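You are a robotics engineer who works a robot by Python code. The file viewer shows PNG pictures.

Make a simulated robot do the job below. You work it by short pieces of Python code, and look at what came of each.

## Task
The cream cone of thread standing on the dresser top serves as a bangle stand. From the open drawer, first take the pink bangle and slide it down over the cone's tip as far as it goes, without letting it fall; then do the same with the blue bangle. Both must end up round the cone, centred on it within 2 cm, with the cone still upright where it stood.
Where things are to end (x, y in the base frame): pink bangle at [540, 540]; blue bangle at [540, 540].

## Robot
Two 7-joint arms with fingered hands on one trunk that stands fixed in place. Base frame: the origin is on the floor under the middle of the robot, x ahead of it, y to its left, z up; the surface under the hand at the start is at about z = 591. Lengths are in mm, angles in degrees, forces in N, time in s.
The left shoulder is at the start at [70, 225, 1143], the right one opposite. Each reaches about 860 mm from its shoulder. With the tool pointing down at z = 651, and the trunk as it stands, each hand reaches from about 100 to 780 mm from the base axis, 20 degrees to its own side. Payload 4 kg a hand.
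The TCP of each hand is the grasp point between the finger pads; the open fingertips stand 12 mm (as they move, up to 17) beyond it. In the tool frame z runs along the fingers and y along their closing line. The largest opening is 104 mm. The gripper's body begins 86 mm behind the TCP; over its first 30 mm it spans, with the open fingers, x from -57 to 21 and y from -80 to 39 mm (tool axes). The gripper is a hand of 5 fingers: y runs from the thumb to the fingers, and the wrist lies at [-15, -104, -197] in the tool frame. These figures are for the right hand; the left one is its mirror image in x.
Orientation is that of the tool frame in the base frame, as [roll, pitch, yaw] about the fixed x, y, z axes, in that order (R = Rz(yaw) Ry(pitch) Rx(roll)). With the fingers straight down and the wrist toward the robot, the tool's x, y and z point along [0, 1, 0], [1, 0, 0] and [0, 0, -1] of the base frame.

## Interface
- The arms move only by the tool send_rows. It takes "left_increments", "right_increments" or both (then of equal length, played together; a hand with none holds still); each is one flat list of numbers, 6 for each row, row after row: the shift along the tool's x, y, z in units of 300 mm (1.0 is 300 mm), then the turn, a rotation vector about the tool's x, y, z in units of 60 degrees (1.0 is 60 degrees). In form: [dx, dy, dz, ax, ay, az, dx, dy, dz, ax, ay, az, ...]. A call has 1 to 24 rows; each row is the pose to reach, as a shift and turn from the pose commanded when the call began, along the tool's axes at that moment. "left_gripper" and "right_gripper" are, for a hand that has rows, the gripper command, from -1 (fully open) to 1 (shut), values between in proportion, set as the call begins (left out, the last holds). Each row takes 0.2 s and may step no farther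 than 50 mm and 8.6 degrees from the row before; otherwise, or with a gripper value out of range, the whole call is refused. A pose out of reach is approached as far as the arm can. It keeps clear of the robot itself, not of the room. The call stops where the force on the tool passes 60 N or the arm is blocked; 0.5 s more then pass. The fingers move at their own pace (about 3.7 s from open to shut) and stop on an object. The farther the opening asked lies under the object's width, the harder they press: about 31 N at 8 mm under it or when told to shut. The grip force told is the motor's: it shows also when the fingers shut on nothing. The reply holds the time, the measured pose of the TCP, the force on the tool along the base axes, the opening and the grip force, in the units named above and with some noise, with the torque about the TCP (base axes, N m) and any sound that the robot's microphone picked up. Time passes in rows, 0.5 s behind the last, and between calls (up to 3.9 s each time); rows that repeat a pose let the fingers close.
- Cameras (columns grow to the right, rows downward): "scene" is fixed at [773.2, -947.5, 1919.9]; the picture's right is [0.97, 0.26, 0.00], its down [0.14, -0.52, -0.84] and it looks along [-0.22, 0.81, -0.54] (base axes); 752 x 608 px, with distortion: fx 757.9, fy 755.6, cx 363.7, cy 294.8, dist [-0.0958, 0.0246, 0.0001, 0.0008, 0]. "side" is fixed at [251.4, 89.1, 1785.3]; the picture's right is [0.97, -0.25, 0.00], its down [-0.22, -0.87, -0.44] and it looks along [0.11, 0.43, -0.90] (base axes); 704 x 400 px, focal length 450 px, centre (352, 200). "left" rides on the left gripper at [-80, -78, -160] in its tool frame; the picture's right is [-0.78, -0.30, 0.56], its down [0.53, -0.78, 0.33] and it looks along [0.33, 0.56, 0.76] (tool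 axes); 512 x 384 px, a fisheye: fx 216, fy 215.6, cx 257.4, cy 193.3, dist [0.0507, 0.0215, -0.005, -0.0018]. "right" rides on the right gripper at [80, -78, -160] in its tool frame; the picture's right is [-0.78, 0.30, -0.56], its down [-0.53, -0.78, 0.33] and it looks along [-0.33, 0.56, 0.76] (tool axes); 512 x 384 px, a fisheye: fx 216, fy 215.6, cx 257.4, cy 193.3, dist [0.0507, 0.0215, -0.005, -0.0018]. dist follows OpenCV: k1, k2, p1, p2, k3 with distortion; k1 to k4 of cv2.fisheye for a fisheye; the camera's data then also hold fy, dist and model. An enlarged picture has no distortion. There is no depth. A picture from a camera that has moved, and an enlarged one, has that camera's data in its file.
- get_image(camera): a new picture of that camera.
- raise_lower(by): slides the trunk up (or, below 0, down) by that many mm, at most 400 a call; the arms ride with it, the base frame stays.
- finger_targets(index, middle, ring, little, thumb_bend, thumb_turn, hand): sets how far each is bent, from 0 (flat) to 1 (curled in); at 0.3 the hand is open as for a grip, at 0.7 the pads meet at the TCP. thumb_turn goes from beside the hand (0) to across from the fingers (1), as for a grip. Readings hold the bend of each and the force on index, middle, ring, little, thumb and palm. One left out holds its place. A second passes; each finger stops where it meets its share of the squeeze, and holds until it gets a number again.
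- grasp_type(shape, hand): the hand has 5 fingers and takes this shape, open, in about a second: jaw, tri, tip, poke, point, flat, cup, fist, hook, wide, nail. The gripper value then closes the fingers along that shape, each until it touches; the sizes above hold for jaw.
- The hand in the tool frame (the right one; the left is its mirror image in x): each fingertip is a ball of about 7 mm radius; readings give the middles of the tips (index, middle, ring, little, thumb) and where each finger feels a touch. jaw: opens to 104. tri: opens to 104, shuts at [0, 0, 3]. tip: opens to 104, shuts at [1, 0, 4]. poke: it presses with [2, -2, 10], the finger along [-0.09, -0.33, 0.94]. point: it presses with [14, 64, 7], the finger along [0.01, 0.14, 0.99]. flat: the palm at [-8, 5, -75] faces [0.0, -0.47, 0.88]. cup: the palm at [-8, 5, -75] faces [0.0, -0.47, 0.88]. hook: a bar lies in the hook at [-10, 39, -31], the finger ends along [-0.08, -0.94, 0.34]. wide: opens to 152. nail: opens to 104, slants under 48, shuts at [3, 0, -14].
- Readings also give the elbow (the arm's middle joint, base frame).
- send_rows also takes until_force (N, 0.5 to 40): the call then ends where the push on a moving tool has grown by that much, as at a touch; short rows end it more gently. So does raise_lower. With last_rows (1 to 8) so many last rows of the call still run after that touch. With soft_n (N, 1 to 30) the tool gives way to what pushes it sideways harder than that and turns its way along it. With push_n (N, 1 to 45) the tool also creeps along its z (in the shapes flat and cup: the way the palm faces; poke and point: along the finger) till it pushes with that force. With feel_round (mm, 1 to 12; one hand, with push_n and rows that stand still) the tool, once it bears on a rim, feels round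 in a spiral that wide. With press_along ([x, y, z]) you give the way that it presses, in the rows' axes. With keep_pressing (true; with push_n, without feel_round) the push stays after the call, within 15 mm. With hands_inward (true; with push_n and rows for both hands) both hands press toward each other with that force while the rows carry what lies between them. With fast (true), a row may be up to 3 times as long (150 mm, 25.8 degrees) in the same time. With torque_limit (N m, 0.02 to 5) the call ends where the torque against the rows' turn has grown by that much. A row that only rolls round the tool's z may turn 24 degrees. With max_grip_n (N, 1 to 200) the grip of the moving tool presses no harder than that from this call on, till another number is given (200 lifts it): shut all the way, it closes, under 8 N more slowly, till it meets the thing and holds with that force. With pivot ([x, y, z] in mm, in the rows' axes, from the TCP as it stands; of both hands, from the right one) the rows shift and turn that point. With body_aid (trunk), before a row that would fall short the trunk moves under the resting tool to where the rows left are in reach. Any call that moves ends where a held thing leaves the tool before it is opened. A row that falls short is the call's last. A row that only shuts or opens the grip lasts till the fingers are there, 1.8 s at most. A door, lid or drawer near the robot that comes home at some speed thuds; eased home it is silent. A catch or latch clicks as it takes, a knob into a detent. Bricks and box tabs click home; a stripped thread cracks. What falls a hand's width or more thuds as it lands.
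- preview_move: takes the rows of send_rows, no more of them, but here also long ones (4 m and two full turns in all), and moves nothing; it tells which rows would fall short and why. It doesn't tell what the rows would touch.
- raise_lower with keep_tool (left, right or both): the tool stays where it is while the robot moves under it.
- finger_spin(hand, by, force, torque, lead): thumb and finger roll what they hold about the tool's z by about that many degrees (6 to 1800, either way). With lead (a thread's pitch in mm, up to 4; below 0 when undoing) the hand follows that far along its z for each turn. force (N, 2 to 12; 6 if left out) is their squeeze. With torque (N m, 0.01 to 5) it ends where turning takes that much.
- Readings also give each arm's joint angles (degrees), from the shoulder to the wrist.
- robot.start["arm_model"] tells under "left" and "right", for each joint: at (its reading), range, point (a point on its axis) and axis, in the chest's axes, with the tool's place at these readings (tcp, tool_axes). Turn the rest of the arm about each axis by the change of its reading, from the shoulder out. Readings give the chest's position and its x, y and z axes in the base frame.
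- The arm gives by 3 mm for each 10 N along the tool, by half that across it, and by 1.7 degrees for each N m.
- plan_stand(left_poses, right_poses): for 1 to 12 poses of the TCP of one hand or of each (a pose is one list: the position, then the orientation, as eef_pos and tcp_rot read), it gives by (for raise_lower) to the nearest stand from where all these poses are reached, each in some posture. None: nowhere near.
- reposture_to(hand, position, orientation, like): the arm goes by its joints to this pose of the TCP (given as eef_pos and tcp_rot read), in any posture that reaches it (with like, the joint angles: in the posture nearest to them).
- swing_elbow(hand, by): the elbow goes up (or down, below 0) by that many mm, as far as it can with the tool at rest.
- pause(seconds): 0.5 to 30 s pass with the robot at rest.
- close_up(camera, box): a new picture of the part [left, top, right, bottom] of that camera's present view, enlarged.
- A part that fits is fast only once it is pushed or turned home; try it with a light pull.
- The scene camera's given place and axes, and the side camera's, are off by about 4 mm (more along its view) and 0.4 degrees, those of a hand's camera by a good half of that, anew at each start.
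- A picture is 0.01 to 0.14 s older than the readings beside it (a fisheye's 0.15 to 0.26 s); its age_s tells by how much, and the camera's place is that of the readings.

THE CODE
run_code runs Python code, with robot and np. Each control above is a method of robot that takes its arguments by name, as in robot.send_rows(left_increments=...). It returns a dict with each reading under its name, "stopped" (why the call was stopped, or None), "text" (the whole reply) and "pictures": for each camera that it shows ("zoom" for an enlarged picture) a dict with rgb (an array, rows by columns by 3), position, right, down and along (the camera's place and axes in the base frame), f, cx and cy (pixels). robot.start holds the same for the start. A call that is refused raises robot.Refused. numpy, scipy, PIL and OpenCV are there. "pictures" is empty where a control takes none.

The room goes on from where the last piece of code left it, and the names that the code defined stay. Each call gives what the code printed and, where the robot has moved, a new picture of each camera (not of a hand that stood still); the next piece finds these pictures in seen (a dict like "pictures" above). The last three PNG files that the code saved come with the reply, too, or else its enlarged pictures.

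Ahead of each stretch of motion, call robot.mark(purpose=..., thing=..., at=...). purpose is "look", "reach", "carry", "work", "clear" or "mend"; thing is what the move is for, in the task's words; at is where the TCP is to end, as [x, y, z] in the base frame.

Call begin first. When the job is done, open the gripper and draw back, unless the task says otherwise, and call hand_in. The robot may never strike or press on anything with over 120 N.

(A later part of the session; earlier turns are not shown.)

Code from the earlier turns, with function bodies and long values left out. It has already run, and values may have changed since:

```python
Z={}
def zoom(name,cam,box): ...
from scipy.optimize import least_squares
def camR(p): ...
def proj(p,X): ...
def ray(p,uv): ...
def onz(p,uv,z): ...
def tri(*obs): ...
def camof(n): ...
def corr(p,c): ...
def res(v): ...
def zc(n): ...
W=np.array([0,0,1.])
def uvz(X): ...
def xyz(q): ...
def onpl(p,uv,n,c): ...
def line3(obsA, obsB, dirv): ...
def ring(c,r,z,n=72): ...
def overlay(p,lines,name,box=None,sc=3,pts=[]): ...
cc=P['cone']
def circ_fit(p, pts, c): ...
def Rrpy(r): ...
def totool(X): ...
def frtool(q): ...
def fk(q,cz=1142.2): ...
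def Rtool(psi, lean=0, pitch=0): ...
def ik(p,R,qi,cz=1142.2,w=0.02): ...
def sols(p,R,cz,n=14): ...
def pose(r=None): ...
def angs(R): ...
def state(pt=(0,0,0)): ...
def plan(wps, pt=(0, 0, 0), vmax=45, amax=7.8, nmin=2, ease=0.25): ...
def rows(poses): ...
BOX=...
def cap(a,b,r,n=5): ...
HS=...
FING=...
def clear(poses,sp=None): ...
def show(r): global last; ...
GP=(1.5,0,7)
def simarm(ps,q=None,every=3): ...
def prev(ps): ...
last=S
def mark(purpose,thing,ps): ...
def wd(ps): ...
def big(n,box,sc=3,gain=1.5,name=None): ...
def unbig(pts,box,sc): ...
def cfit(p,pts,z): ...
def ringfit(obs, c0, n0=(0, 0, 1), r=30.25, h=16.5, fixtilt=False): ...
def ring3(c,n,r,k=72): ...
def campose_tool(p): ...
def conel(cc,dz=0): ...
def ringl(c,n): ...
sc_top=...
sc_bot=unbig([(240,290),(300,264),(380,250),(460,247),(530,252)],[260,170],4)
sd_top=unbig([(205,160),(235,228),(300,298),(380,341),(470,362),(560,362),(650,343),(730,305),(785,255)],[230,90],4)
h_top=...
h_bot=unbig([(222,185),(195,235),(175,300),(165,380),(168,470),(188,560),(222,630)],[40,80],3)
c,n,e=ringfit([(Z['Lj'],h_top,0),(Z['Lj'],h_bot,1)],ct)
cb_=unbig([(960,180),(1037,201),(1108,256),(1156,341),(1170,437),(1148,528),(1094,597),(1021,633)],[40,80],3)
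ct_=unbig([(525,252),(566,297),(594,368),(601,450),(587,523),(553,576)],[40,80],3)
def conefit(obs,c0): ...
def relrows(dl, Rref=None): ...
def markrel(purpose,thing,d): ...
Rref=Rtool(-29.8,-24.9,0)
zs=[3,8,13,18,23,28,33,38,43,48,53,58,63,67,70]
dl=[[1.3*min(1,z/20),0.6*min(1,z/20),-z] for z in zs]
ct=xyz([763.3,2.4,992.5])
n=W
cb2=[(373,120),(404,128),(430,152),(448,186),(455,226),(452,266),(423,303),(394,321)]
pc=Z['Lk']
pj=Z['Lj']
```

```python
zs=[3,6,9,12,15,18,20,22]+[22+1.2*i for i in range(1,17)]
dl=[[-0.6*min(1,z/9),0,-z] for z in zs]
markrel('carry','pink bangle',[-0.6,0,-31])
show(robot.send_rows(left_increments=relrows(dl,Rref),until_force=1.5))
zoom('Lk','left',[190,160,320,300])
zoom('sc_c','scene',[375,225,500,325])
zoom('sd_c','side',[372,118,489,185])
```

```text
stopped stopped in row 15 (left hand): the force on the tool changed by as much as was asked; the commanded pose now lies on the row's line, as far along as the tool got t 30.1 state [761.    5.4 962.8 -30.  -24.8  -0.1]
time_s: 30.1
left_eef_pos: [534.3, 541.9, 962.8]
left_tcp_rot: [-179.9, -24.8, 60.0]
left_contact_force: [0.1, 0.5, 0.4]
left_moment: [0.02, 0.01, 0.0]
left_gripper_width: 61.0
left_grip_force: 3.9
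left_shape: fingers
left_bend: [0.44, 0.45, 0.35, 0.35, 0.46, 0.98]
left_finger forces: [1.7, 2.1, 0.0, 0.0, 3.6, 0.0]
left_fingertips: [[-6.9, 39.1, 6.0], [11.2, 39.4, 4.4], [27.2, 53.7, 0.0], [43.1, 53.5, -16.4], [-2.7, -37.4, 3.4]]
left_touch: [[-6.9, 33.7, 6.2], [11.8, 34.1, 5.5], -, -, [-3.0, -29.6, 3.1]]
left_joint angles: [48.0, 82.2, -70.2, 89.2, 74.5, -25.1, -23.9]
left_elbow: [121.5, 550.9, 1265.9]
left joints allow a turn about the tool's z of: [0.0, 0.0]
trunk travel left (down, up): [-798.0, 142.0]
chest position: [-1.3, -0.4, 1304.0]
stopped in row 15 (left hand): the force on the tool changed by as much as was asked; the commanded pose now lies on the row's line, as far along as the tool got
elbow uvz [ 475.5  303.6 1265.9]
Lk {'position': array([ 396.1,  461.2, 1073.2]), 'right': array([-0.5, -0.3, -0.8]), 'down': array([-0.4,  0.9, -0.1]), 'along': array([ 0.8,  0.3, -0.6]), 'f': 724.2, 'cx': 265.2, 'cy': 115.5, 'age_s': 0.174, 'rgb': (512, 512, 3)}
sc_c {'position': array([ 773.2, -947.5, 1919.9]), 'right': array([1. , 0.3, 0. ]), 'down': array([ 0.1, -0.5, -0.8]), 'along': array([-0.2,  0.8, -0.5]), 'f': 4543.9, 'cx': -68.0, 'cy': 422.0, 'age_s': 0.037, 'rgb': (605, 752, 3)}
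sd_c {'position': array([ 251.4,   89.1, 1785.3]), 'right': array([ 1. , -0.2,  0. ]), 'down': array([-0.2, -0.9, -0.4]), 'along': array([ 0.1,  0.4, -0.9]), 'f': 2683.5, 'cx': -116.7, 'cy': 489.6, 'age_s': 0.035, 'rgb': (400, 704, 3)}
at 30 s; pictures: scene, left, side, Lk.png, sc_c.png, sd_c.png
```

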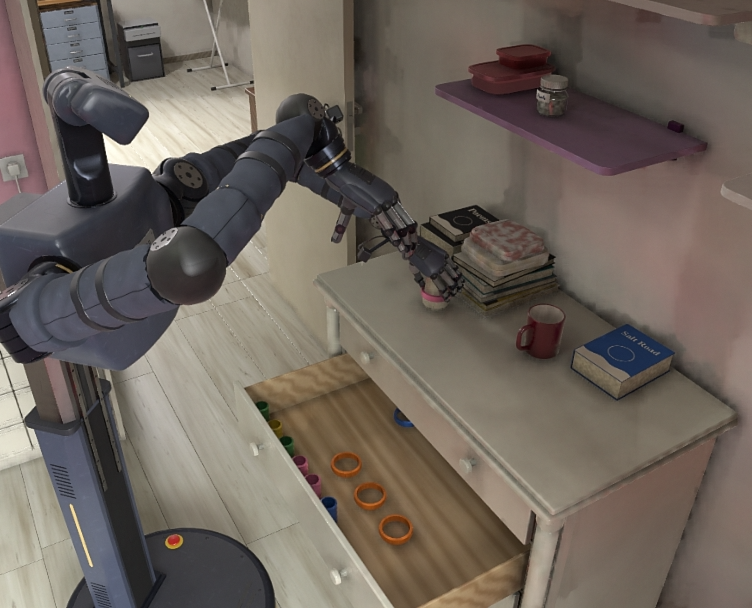

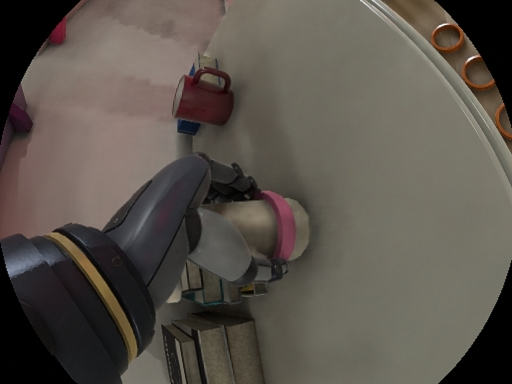

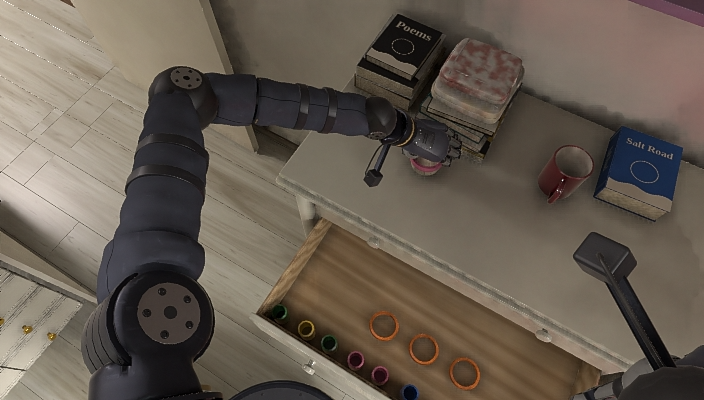

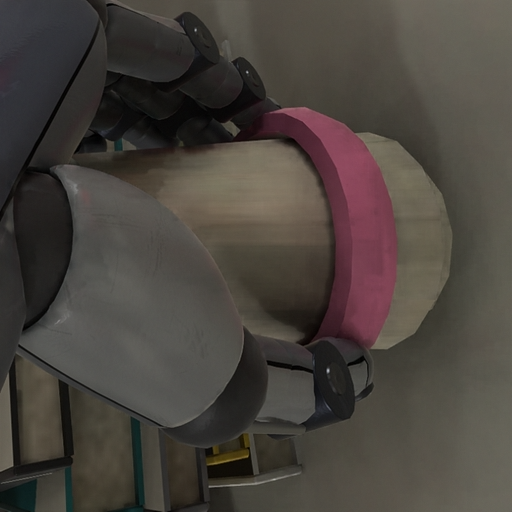

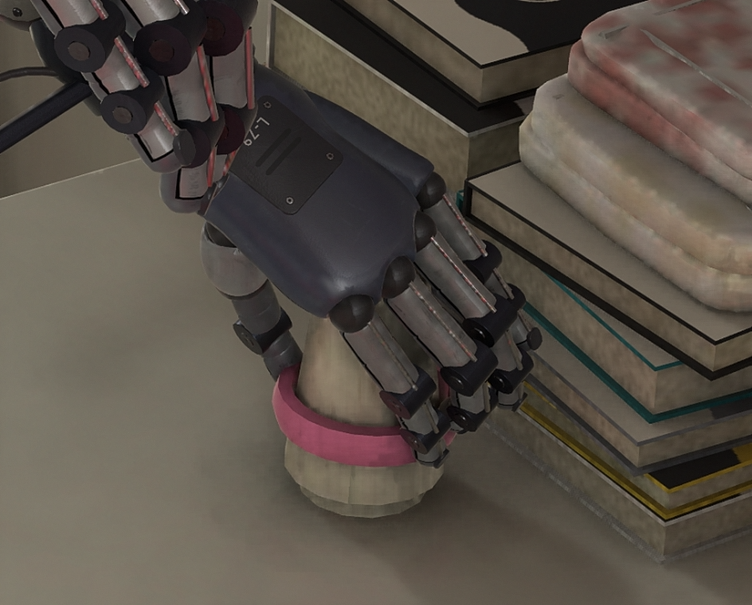

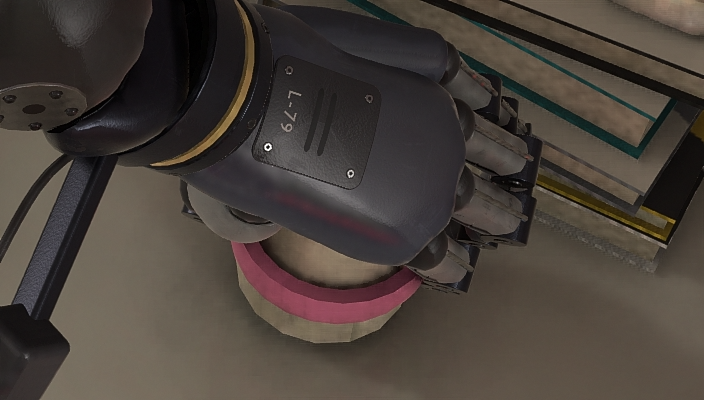

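```python
dl=[[0,0,-z] for z in(0.7,1.4,2,2,2)]
markrel('work','pink bangle',dl[-1])
show(robot.send_rows(left_increments=relrows(dl,Rref),until_force=5))
Z['Lk0']=Z['Lk'];Z['sc_c0']=Z['sc_c']
zoom('Lk','left',[190,160,320,300])
zoom('sc_c','scene',[375,225,500,325])
```

```text
stopped None t 31.3 state [761.    4.2 962.  -30.  -24.9  -0.1]
time_s: 31.3
left_eef_pos: [535.1, 541.1, 962.0]
left_tcp_rot: [-179.9, -24.9, 60.0]
left_contact_force: [-1.0, -0.8, 3.1]
left_mean force: [-0.45, 0.56, 2.23]
left_moment: [0.01, 0.02, 0.04]
left_gripper_width: 61.0
left_grip_force: 4.0
left_shape: fingers
left_bend: [0.44, 0.45, 0.35, 0.35, 0.46, 0.98]
left_finger forces: [1.4, 2.1, 0.1, 0.0, 3.8, 0.0]
left_fingertips: [[-6.9, 39.1, 6.0], [11.2, 39.4, 4.4], [27.2, 53.7, 0.0], [43.1, 53.5, -16.4], [-2.7, -37.4, 3.4]]
left_touch: [[-7.2, 33.0, 6.9], [11.1, 33.8, 4.3], -, -, [-3.1, -31.5, 3.0]]
left_joint angles: [48.0, 81.9, -70.2, 88.9, 74.4, -25.1, -23.8]
left_elbow: [122.4, 551.0, 1268.2]
left joints allow a turn about the tool's z of: [0.0, 0.0]
trunk travel left (down, up): [-798.0, 142.0]
chest position: [-1.6, -0.7, 1304.1]
elbow uvz [ 476.2  303.1 1268.2]
Lk {'position': array([ 397.6,  459.9, 1071.8]), 'right': array([-0.5, -0.3, -0.8]), 'down': array([-0.4,  0.9, -0.1]), 'along': array([ 0.8,  0.3, -0.6]), 'f': 724.2, 'cx': 265.2, 'cy': 115.5, 'age_s': 0.175, 'rgb': (512, 512, 3)}
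sc_c {'position': array([ 773.2, -947.5, 1919.9]), 'right': array([1. , 0.3, 0. ]), 'down': array([ 0.1, -0.5, -0.8]), 'along': array([-0.2,  0.8, -0.5]), 'f': 4543.9, 'cx': -68.0, 'cy': 422.0, 'age_s': 0.037, 'rgb': (605, 752, 3)}
at 31 s; pictures: scene, side, Lk.png, sc_c.png
```

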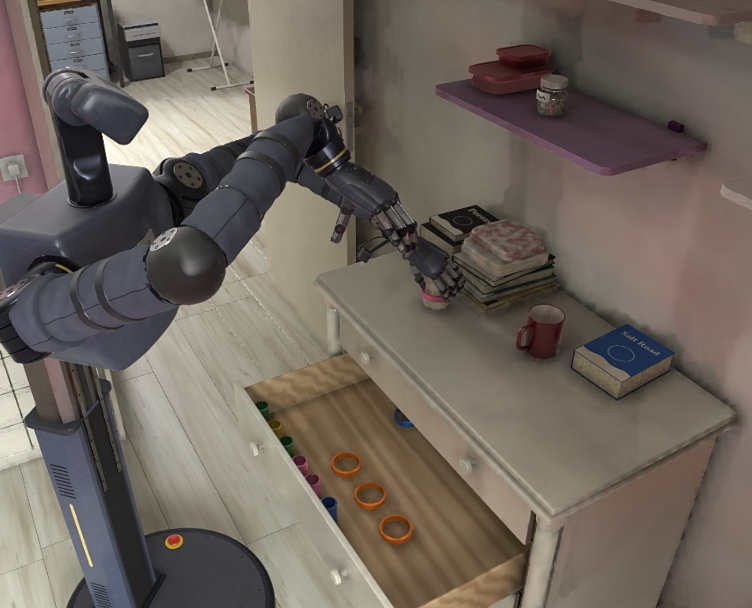

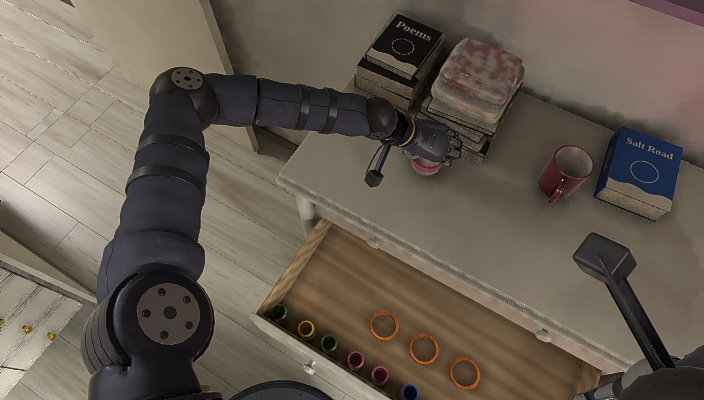

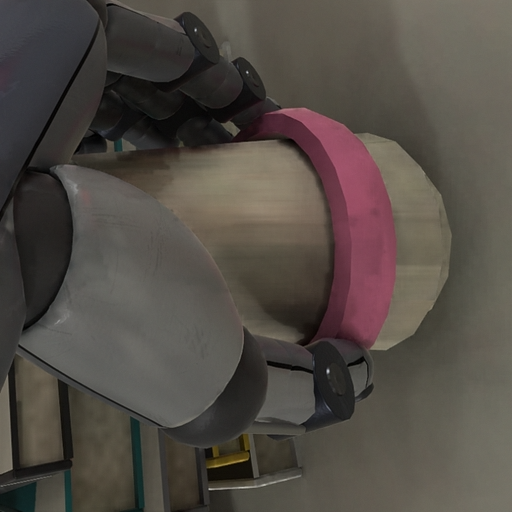

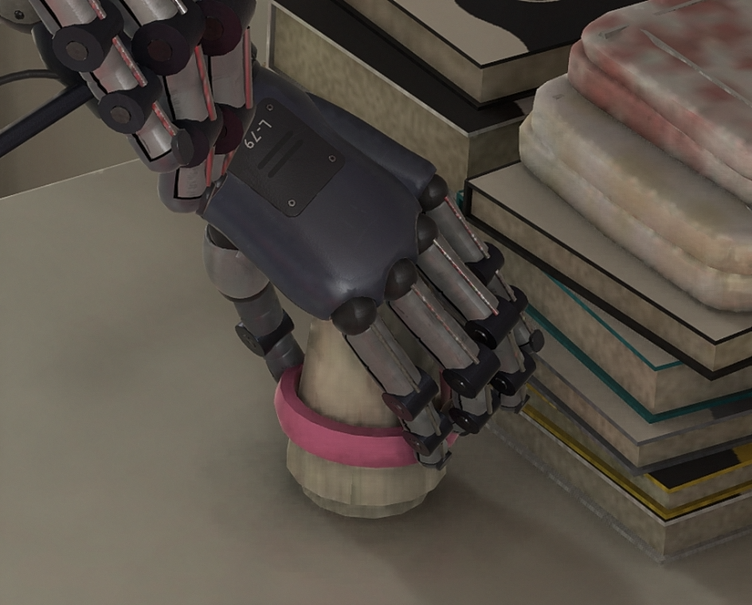

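```python
SEAT=last
markrel('clear','pink bangle',[0,0,0])
show(robot.finger_targets(hand='left',index=0.33,middle=0.33,thumb_bend=0.33))
zoom('Lk','left',[190,160,320,300])
zoom('sc_c','scene',[375,225,500,325])
```

```text
stopped None t 32.6 state [760.6   4.7 961.  -30.  -24.8  -0.1]
time_s: 32.6
left_eef_pos: [534.5, 541.1, 961.0]
left_tcp_rot: [-179.9, -24.8, 60.0]
left_contact_force: [-0.6, -0.5, 0.7]
left_mean force: [-0.1, 0.09, 0.99]
left_moment: [-0.04, 0.0, -0.02]
left_gripper_width: 86.2
left_grip_force: 0.0
left_shape: fingers
left_bend: [0.39, 0.34, 0.35, 0.35, 0.34, 0.98]
left_finger forces: [0.0, 0.0, 0.1, 0.1, 0.1, 0.1]
left_fingertips: [[-7.1, 45.1, 6.5], [10.8, 54.1, 4.9], [27.2, 53.7, 0.0], [43.1, 53.5, -16.4], [1.4, -56.1, 3.4]]
left_joint angles: [47.9, 81.9, -70.3, 88.8, 74.4, -25.0, -23.9]
left_elbow: [122.4, 551.0, 1268.2]
trunk travel left (down, up): [-798.0, 142.0]
chest position: [-1.3, -0.3, 1304.1]
elbow uvz [ 476.2  303.1 1268.2]
Lk {'position': array([ 396.7,  461.1, 1071.4]), 'right': array([-0.5, -0.3, -0.8]), 'down': array([-0.4,  0.9, -0.1]), 'along': array([ 0.8,  0.3, -0.6]), 'f': 724.2, 'cx': 265.2, 'cy': 115.5, 'age_s': 0.182, 'rgb': (512, 512, 3)}
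sc_c {'position': array([ 773.2, -947.5, 1919.9]), 'right': array([1. , 0.3, 0. ]), 'down': array([ 0.1, -0.5, -0.8]), 'along': array([-0.2,  0.8, -0.5]), 'f': 4543.9, 'cx': -68.0, 'cy': 422.0, 'age_s': 0.044, 'rgb': (605, 752, 3)}
at 33 s; pictures: scene, left, side, Lk.png, sc_c.png
```

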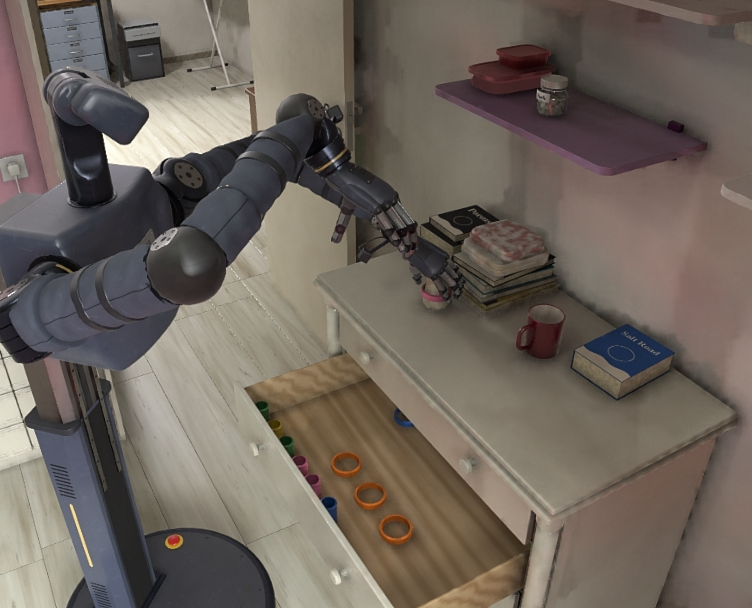

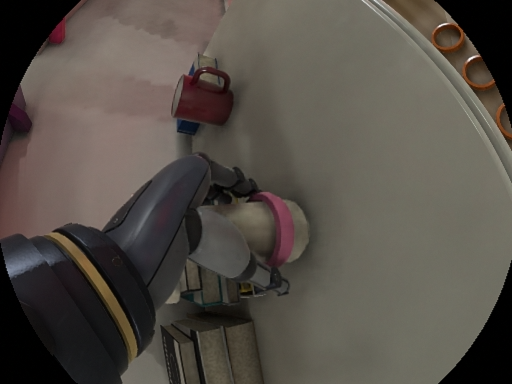

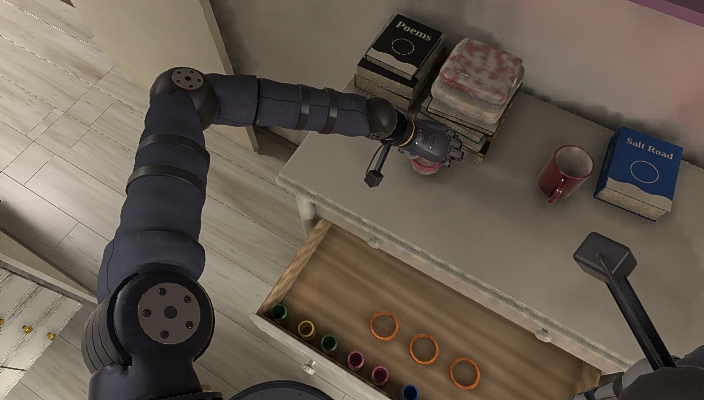

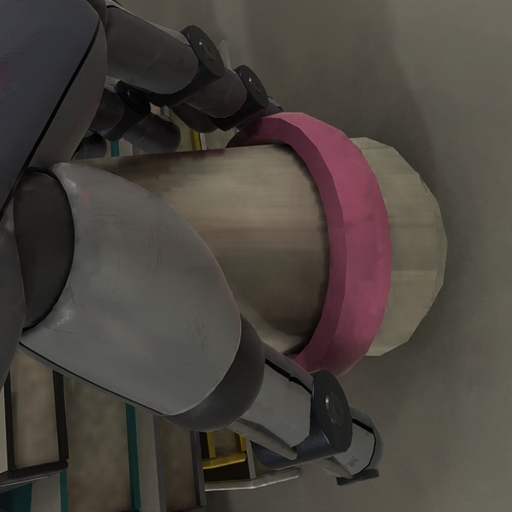

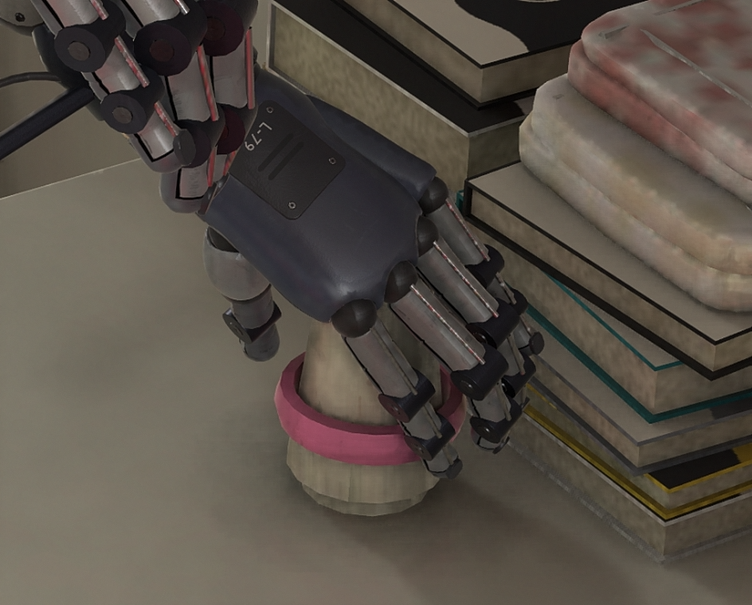

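```python
dl=[[0,0,0],[0,0,0.5],[0,0,3],[0,0,10],[0,0,24],[0,0,44],[0,0,68],[-3,0,90],[-16,1,106],[-34,2,112],[-45,3,113]]
markrel('clear','pink bangle',dl[-1])
show(robot.send_rows(left_increments=relrows(dl,Rref),left_gripper=-1))
TP=(2.5,58.3,3.3)
zoom('Lk','left',[250,140,400,290])
zoom('sc_c','scene',[375,225,500,325])
WPd=[[560,25,1050,-7,-14,-14],[474,25,950,9,-9,-22],[470,8,790,36,-3,-7],[482,0,665,45,0,2]]
ps=plan(WPd,GP,vmax=38); print(len(ps)); clear(ps); wd(ps); prev(ps)
```

```text
stopped None t 35.5 state [ 716.4    9.7 1074.4  -29.8  -24.9   -0.2]
time_s: 35.5
left_eef_pos: [499.7, 513.4, 1074.4]
left_tcp_rot: [-179.8, -24.9, 60.1]
left_contact_force: [-0.9, 0.0, 0.3]
left_moment: [-0.02, -0.03, -0.02]
left_gripper_width: 103.9
left_grip_force: 0.0
left_shape: jaw
left_bend: [0.3, 0.3, 0.3, 0.31, 0.3, 0.97]
left_finger forces: [0.1, 0.1, 0.0, 0.0, 0.0, 0.0]
left_fingertips: [[-6.5, 57.4, 2.9], [10.3, 58.4, 4.6], [28.0, 60.5, 0.0], [43.0, 57.0, -19.2], [0.2, -59.3, 2.3]]
left_joint angles: [53.6, 93.6, -63.1, 106.4, 75.3, -38.3, -17.3]
left_elbow: [75.5, 554.5, 1312.1]
left joints allow a turn about the tool's z of: [170.0, -120.0]
trunk travel left (down, up): [-798.0, 142.0]
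chest position: [-1.0, -0.3, 1304.1]
elbow uvz [ 445.5  338.7 1312.1]
Lk {'position': array([ 362.3,  430.5, 1185.3]), 'right': array([-0.5, -0.3, -0.8]), 'down': array([-0.4,  0.9, -0.1]), 'along': array([ 0.8,  0.3, -0.6]), 'f': 610.4, 'cx': 22.0, 'cy': 177.1, 'age_s': 0.183, 'rgb': (512, 512, 3)}
sc_c {'position': array([ 773.2, -947.5, 1919.9]), 'right': array([1. , 0.3, 0. ]), 'down': array([ 0.1, -0.5, -0.8]), 'along': array([-0.2,  0.8, -0.5]), 'f': 4543.9, 'cx': -68.0, 'cy': 422.0, 'age_s': 0.045, 'rgb': (605, 752, 3)}
21
{'mold': (14.7, 12, [10.0, 64.0, -42.0]), 'top': (27.6, 11, [29.0, 58.0, -35.0]), 'knob': (26.0, 14, [10.0, 64.0, -42.0]), 'cups': (33.3, 20, [0.0, -59.0, 2.0])}
wrist dist [414, 405, 389, 369, 345, 320, 298, 283, 275, 278, 292, 304, 317, 335, 361, 392, 422, 446, 464, 474, 478]
every row is in reach
at 35 s; pictures: scene, left, side, Lk.png, sc_c.png
```

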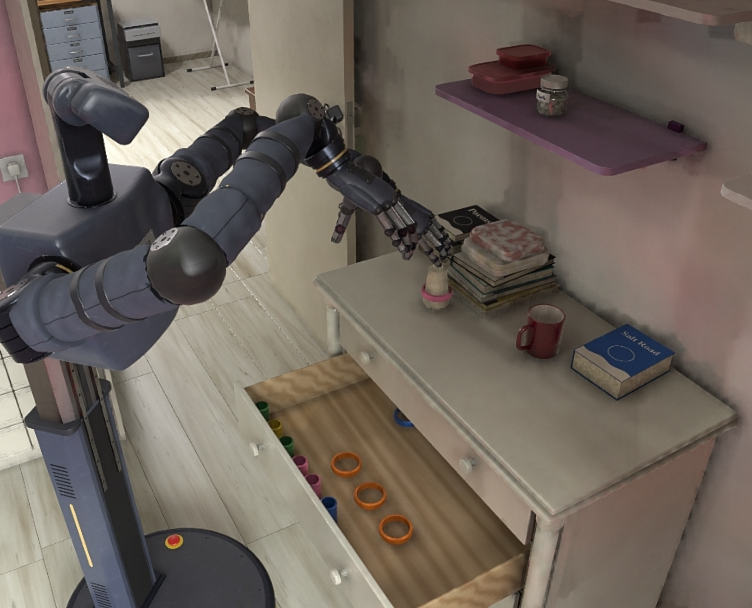

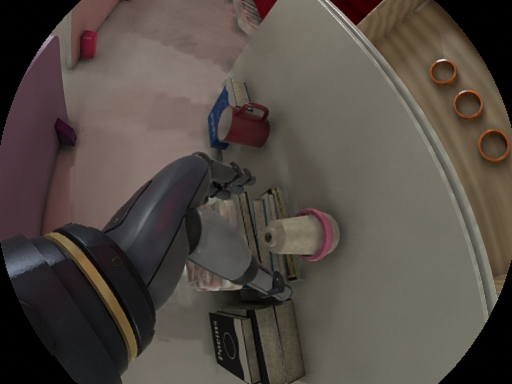

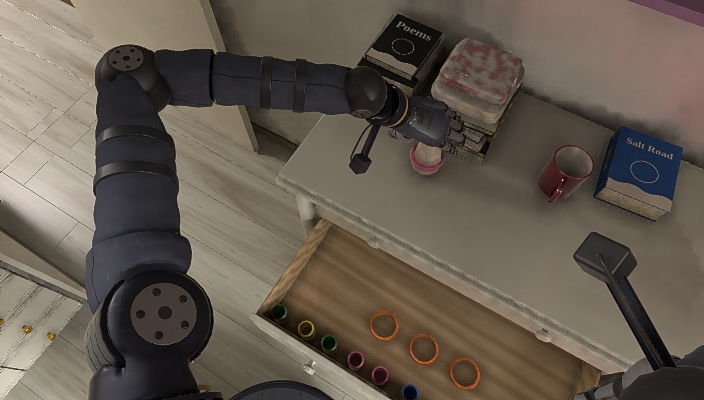

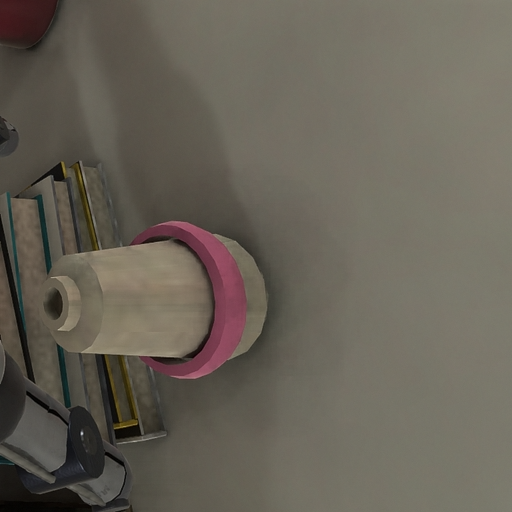

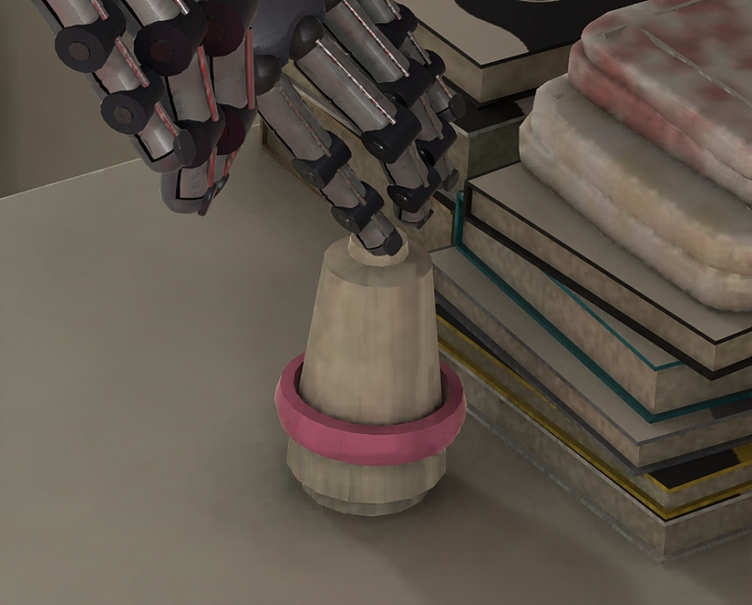

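```python
WPd=[[556,25,1050,-7,-14,-14],[468,22,950,9,-9,-21],[464,8,790,36,-3,-6],[482,0,660,45,0,2]]
ps=plan(WPd,GP,vmax=38); print(len(ps)); clear(ps); wd(ps)
t=robot.preview_move(left_increments=rows(ps))['text']; print(t)
if t.startswith('every'):
    mark('reach','blue bangle',ps)
    show(robot.send_rows(left_increments=rows(ps)))
    if not last['stopped']:
        show(robot.finger_targets(hand='left',ring=0.12,thumb_bend=0.15,thumb_turn=0.0))
    zoom('Lm','left',[200,20,330,170])
    zoom('sc_g','scene',[270,365,420,485])
    zoom('sc_c','scene',[375,225,500,325])
```

```text
22
{'mold': (21.3, 12, [29.0, 61.0, -22.0]), 'top': (33.8, 11, [29.0, 61.0, -22.0]), 'knob': (32.6, 16, [10.0, 64.0, -42.0]), 'cups': (32.3, 20, [0.0, -59.0, 2.0])}
wrist dist [414, 405, 391, 372, 350, 325, 302, 283, 271, 268, 277, 291, 303, 318, 340, 369, 401, 430, 453, 469, 479, 482]
every row is in reach
left fingertips at the last pose, as now bent (base frame): [[389.0, 374.0, 665.0], [378.0, 387.0, 664.0], [367.0, 399.0, 668.0], [353.0, 407.0, 687.0], [302.0, 295.0, 662.0]]
stopped None t 40.3 state [481.8  -7.4 666.1  44.7   0.3   1.7]
time_s: 40.3
left_eef_pos: [345.9, 335.5, 666.1]
left_tcp_rot: [178.3, 0.3, 134.7]
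left_contact_force: [0.5, 0.5, 0.2]
left_moment: [-0.02, 0.03, 0.0]
left_gripper_width: 103.9
left_grip_force: 0.0
left_shape: jaw
left_bend: [0.3, 0.3, 0.3, 0.31, 0.3, 0.97]
left_finger forces: [0.1, 0.0, 0.0, 0.0, 0.0, 0.1]
left_fingertips: [[-6.5, 57.4, 2.9], [10.3, 58.4, 4.6], [28.0, 60.5, 0.0], [43.0, 57.0, -19.2], [0.2, -59.3, 2.3]]
left_joint angles: [18.5, 48.2, -83.9, 89.4, -8.5, -66.9, 130.5]
left_elbow: [143.3, 456.6, 1082.3]
left joints allow a turn about the tool's z of: [80.0, -200.0]
trunk travel left (down, up): [-798.0, 142.0]
chest position: [0.3, -0.1, 1303.0]
elbow uvz [ 424.2  221.5 1082.3]
stopped None t 41.5 state [481.7  -7.2 666.1  44.7   0.3   1.7]
time_s: 41.5
left_eef_pos: [345.7, 335.5, 666.1]
left_tcp_rot: [178.3, 0.3, 134.7]
left_contact_force: [-0.6, -0.6, -0.2]
left_mean force: [0.16, -0.04, 0.12]
left_moment: [0.0, -0.01, -0.02]
left_gripper_width: 114.7
left_grip_force: 0.1
left_shape: fingers
left_bend: [0.3, 0.3, 0.15, 0.31, 0.23, 0.84]
left_finger forces: [0.0, 0.0, 0.1, 0.1, 0.0, 0.0]
left_fingertips: [[-6.5, 57.4, 2.9], [10.3, 58.4, 4.6], [29.4, 80.2, -8.9], [43.0, 57.0, -19.2], [-22.4, -69.8, -4.2]]
left_joint angles: [18.5, 48.2, -83.9, 89.4, -8.4, -66.9, 130.5]
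left_elbow: [143.3, 456.6, 1082.3]
trunk travel left (down, up): [-798.0, 142.0]
chest position: [0.3, -0.0, 1303.1]
elbow uvz [ 424.2  221.5 1082.3]
Lm {'position': array([341. , 222.1, 823.4]), 'right': array([ 0.4, -0.8, -0.6]), 'down': array([-0.9, -0.2, -0.4]), 'along': array([ 0.2,  0.6, -0.7]), 'f': 562.5, 'cx': 229.3, 'cy': 572.8, 'age_s': 0.184, 'rgb': (512, 512, 3)}
sc_g {'position': array([ 773.2, -947.5, 1919.9]), 'right': array([1. , 0.3, 0. ]), 'down': array([ 0.1, -0.5, -0.8]), 'along': array([-0.2,  0.8, -0.5]), 'f': 3769.8, 'cx': 470.2, 'cy': -350.7, 'age_s': 0.047, 'rgb': (605, 752, 3)}
sc_c {'position': array([ 773.2, -947.5, 1919.9]), 'right': array([1. , 0.3, 0. ]), 'down': array([ 0.1, -0.5, -0.8]), 'along': array([-0.2,  0.8, -0.5]), 'f': 4543.9, 'cx': -68.0, 'cy': 422.0, 'age_s': 0.047, 'rgb': (605, 752, 3)}
at 41 s; pictures: scene, left, side, Lm.png, sc_g.png, sc_c.png
```

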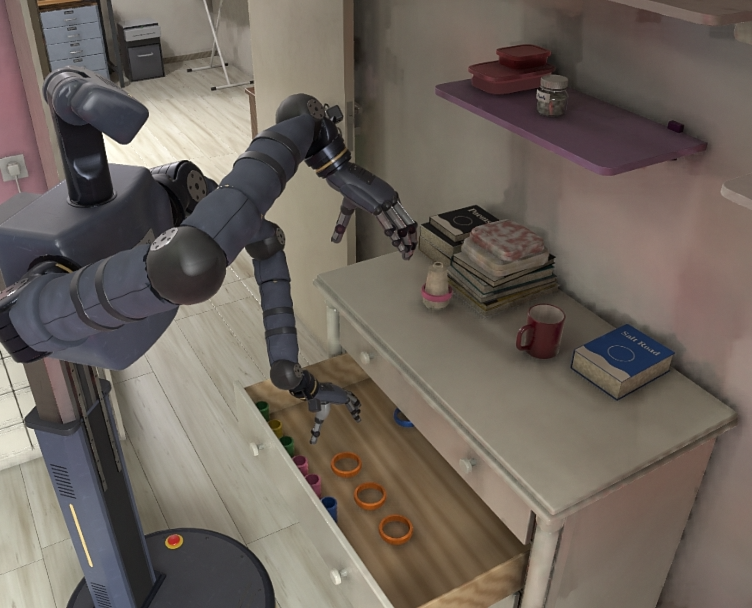

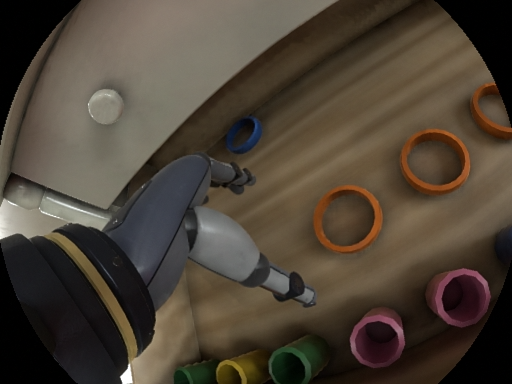

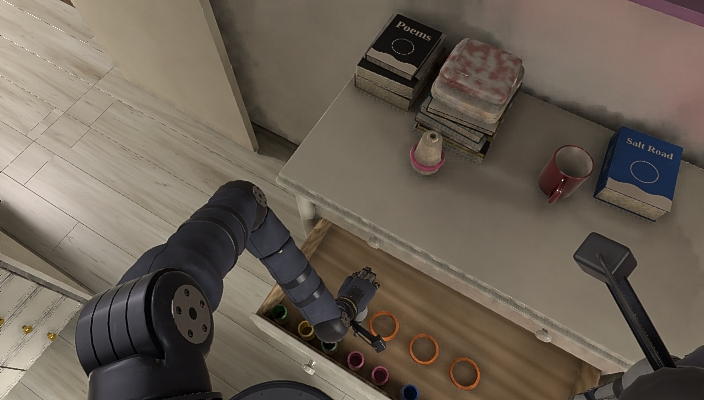

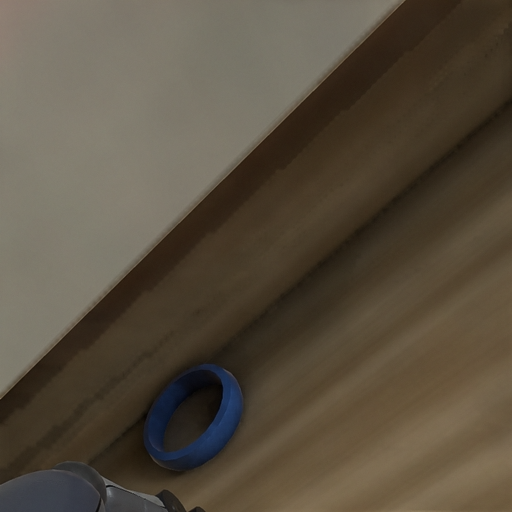

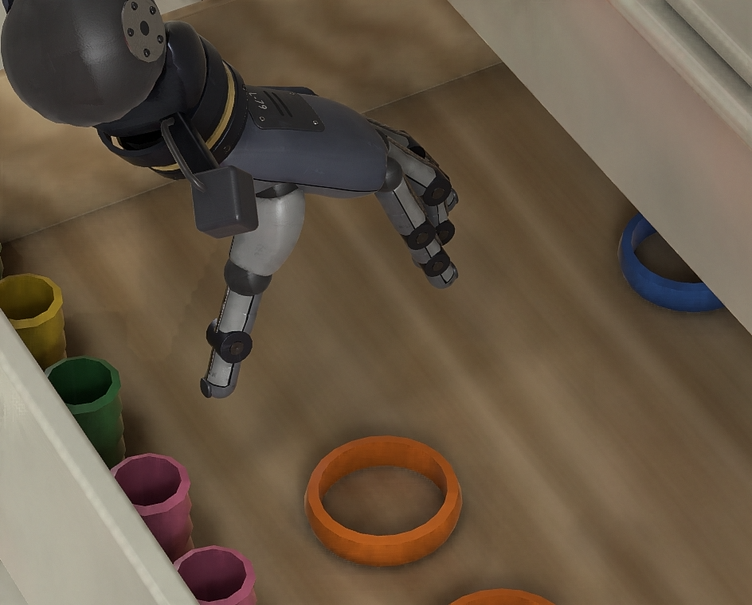

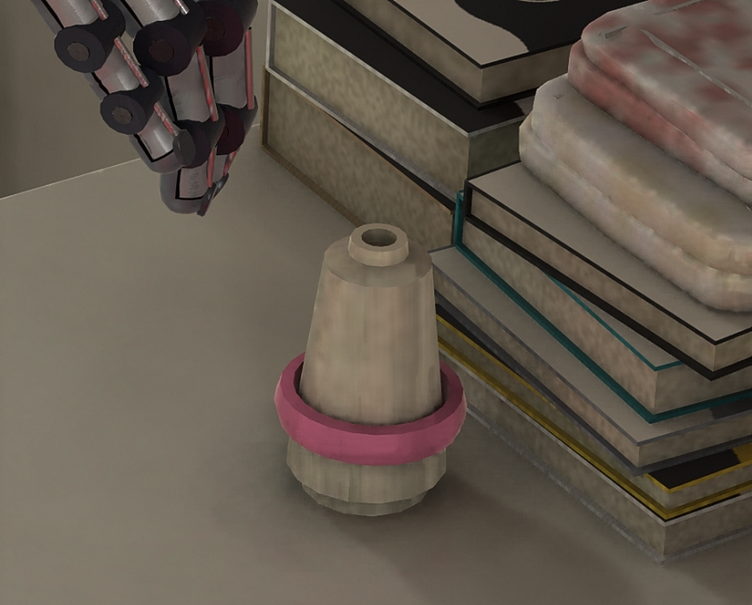

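```python
bl3=[(205,369),(218,375),(223,392),(219,414),(205,435),(185,448),(165,451),(152,442),(150,424),(157,402),(172,384),(189,372)]
for z in(607,609,611): print(cfit(Z['Lm'],bl3,z))
TP=(2,58,3.7)
FING2=[f for f in FING if not(27<=f[0]<=30)]+cap([28,28,-83],[29,62,-54],11)+cap([29,62,-54],[30,77,-30],10)+[[30,84,-11,7]]
TH2=cap([-10,-25,-101],[-14,-42,-60],16)+cap([-14,-45,-54],[-19,-60,-26],11)+[[-22,-70,-4,8]]
BOX['floor']=([300,-560,560],[760,200,592]); BOX['or']=([436,-330,590],[512,-38,610])
ps=plan([[585,-2,640,45,0,9],[632,1,631,45,0,13.5]],TP,vmax=9)
print(len(ps)); clear(ps,HS+FING2+TH2); wd(ps); prev(ps)
mark('reach','blue bangle',ps)
show(robot.send_rows(left_increments=rows(ps)))
zoom('sc_g','scene',[290,350,440,470])
```

```text
(array([694.5,   0.7, 607. ]), np.float64(30.77), np.float64(0.79))
(array([691.8,  -0.1, 609. ]), np.float64(30.48), np.float64(0.78))
(array([689.1,  -0.9, 611. ]), np.float64(30.2), np.float64(0.78))
16
{'upper': (17.3, 15, [8.0, 34.0, -83.0]), 'rail': (18.5, 15, [29.0, 54.0, -61.0]), 'cups': (23.0, 0, [-22.0, -70.0, -4.0]), 'or': (6.4, 11, [-22.0, -70.0, -4.0]), 'floor': (8.6, 15, [-22.0, -70.0, -4.0])}
wrist dist [483, 487, 492, 499, 507, 515, 523, 530, 537, 544, 550, 556, 561, 565, 566, 567]
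every row is in reach
stopped None t 45.2 state [574.3   3.1 622.6  45.1  -0.3  13.8]
time_s: 45.2
left_eef_pos: [403.9, 408.3, 622.6]
left_tcp_rot: [166.2, -0.3, 135.2]
left_contact_force: [-0.4, 0.6, 0.2]
left_moment: [-0.01, 0.02, 0.0]
left_gripper_width: 132.0
left_grip_force: 0.1
left_shape: fingers
left_bend: [0.3, 0.3, 0.12, 0.31, 0.19, 0.42]
left_finger forces: [0.0, 0.0, 0.1, 0.0, 0.0, 0.0]
left_fingertips: [[-6.5, 57.4, 2.9], [10.3, 58.4, 4.6], [30.1, 83.9, -11.7], [43.0, 57.0, -19.2], [-80.1, -64.2, -32.7]]
left_joint angles: [20.1, 39.2, -84.0, 62.9, -19.7, -58.7, 138.4]
left_elbow: [164.2, 417.3, 1052.5]
left joints allow a turn about the tool's z of: [90.0, -120.0]
trunk travel left (down, up): [-798.0, 142.0]
chest position: [0.0, 0.2, 1302.9]
elbow uvz [ 411.2  179.  1052.5]
sc_g {'position': array([ 773.2, -947.5, 1919.9]), 'right': array([1. , 0.3, 0. ]), 'down': array([ 0.1, -0.5, -0.8]), 'along': array([-0.2,  0.8, -0.5]), 'f': 3776.6, 'cx': 369.7, 'cy': -275.9, 'age_s': 0.048, 'rgb': (605, 752, 3)}
at 45 s; pictures: scene, left, side, sc_g.png
```

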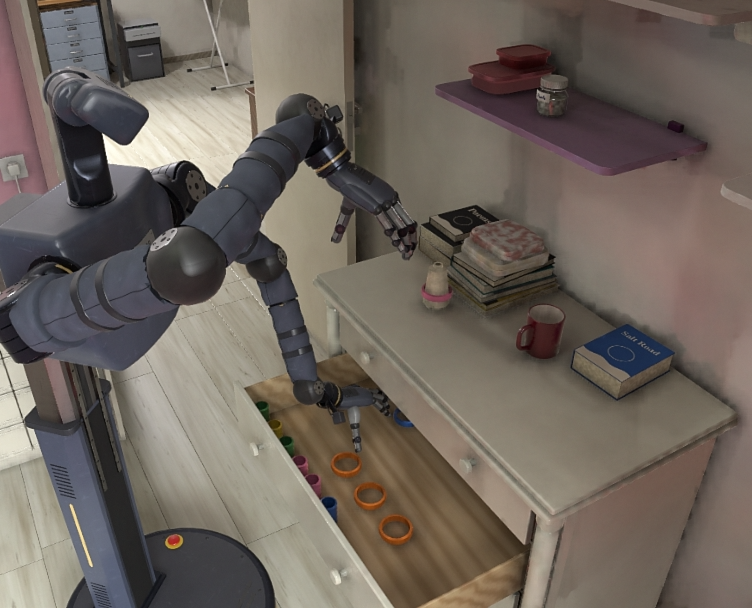

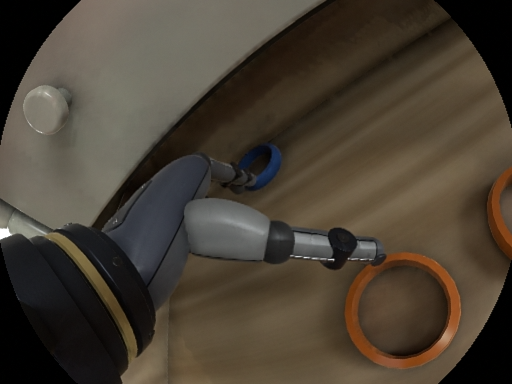

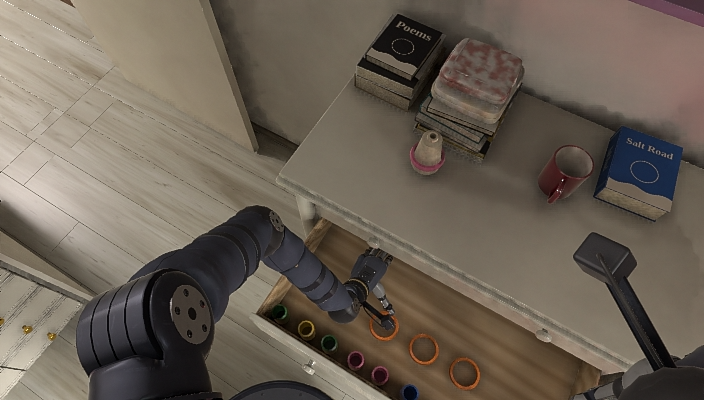

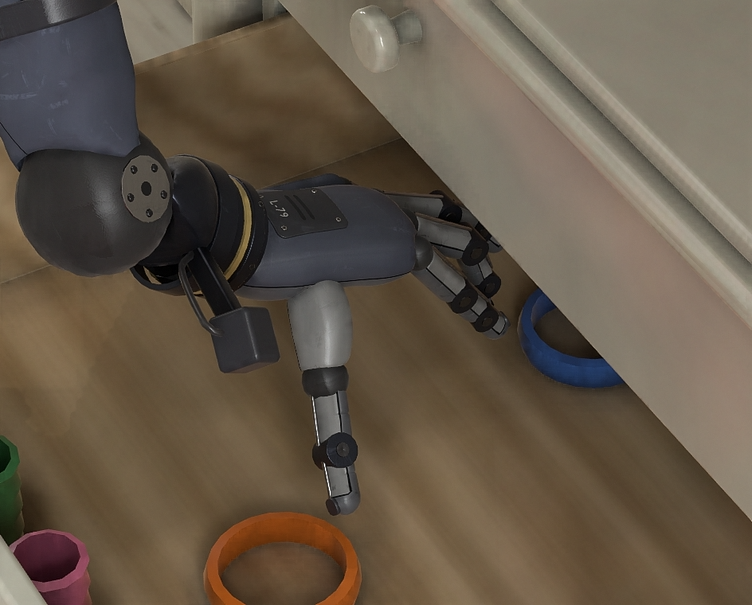

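```python
TH3=cap([-10,-25,-101],[-45,-40,-72],16)+cap([-48,-42,-70],[-68,-55,-48],11)+[[-80,-64,-33,8]]
ps=plan([[672,1,627,45,0,18],[688,1,619,45,0,18],[688,1,601.5,45,0,16]],TP,vmax=10)
print(len(ps)); clear(ps,HS+FING2+TH3); wd(ps)
t=robot.preview_move(left_increments=rows(ps))['text']; print(t)
if t.startswith('every'):
    mark('reach','blue bangle',ps)
    show(robot.send_rows(left_increments=rows(ps),until_force=3))
    print(state(TP))
    zoom('sc_g','scene',[300,355,450,475])
    zoom('Ln','left',[205,135,305,235])
```

```text
11
{'upper': (11.2, 4, [42.0, 20.0, -87.0]), 'rail': (5.8, 6, [-8.0, 20.0, -87.0]), 'or': (16.4, 2, [-80.0, -64.0, -33.0]), 'back': (24.1, 10, [30.0, 84.0, -11.0]), 'floor': (2.2, 10, [11.0, 58.0, 4.0])}
wrist dist [566, 570, 577, 584, 591, 597, 603, 611, 617, 621, 622]
every row is in reach
left fingertips at the last pose, as now bent (base frame): [[492.0, 481.0, 601.0], [481.0, 494.0, 600.0], [482.0, 521.0, 623.0], [453.0, 511.0, 622.0], [455.0, 339.0, 602.0]]
stopped None t 49.0 state [632.3  -2.3 588.4  45.1   0.1  16.1]
time_s: 49.0
left_eef_pos: [448.7, 445.5, 588.4]
left_tcp_rot: [163.9, 0.1, 135.1]
left_contact_force: [0.5, -0.1, 0.4]
left_moment: [0.0, -0.02, -0.01]
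left_gripper_width: 148.1
left_grip_force: 0.1
left_shape: fingers
left_bend: [0.3, 0.3, 0.12, 0.3, 0.23, 0.07]
left_finger forces: [0.1, 0.0, 0.1, 0.0, 0.0, 0.2]
left_fingertips: [[-6.5, 57.4, 2.9], [10.3, 58.4, 4.6], [30.1, 83.9, -11.7], [44.7, 57.5, -19.0], [-106.8, -41.8, -78.8]]
left_joint angles: [22.9, 27.6, -83.0, 34.0, -26.0, -43.7, 145.2]
left_elbow: [190.9, 360.2, 1028.5]
left joints allow a turn about the tool's z of: [50.0, -40.0]
trunk travel left (down, up): [-798.0, 142.0]
chest position: [0.0, 0.3, 1302.9]
elbow uvz [ 389.7  119.7 1028.5]
[689.   -0.1 600.9  45.1   0.1  16.1]
sc_g {'position': array([ 773.2, -947.5, 1919.9]), 'right': array([1. , 0.3, 0. ]), 'down': array([ 0.1, -0.5, -0.8]), 'along': array([-0.2,  0.8, -0.5]), 'f': 3775.1, 'cx': 319.3, 'cy': -300.9, 'age_s': 0.039, 'rgb': (605, 752, 3)}
Ln {'position': array([421. , 304.7, 719.4]), 'right': array([ 0.5, -0.6, -0.6]), 'down': array([-0.8, -0.1, -0.5]), 'along': array([ 0.3,  0.8, -0.6]), 'f': 1066.1, 'cx': 268.4, 'cy': 299.6, 'age_s': 0.177, 'rgb': (512, 512, 3)}
at 49 s; pictures: scene, left, side, sc_g.png, Ln.png
```

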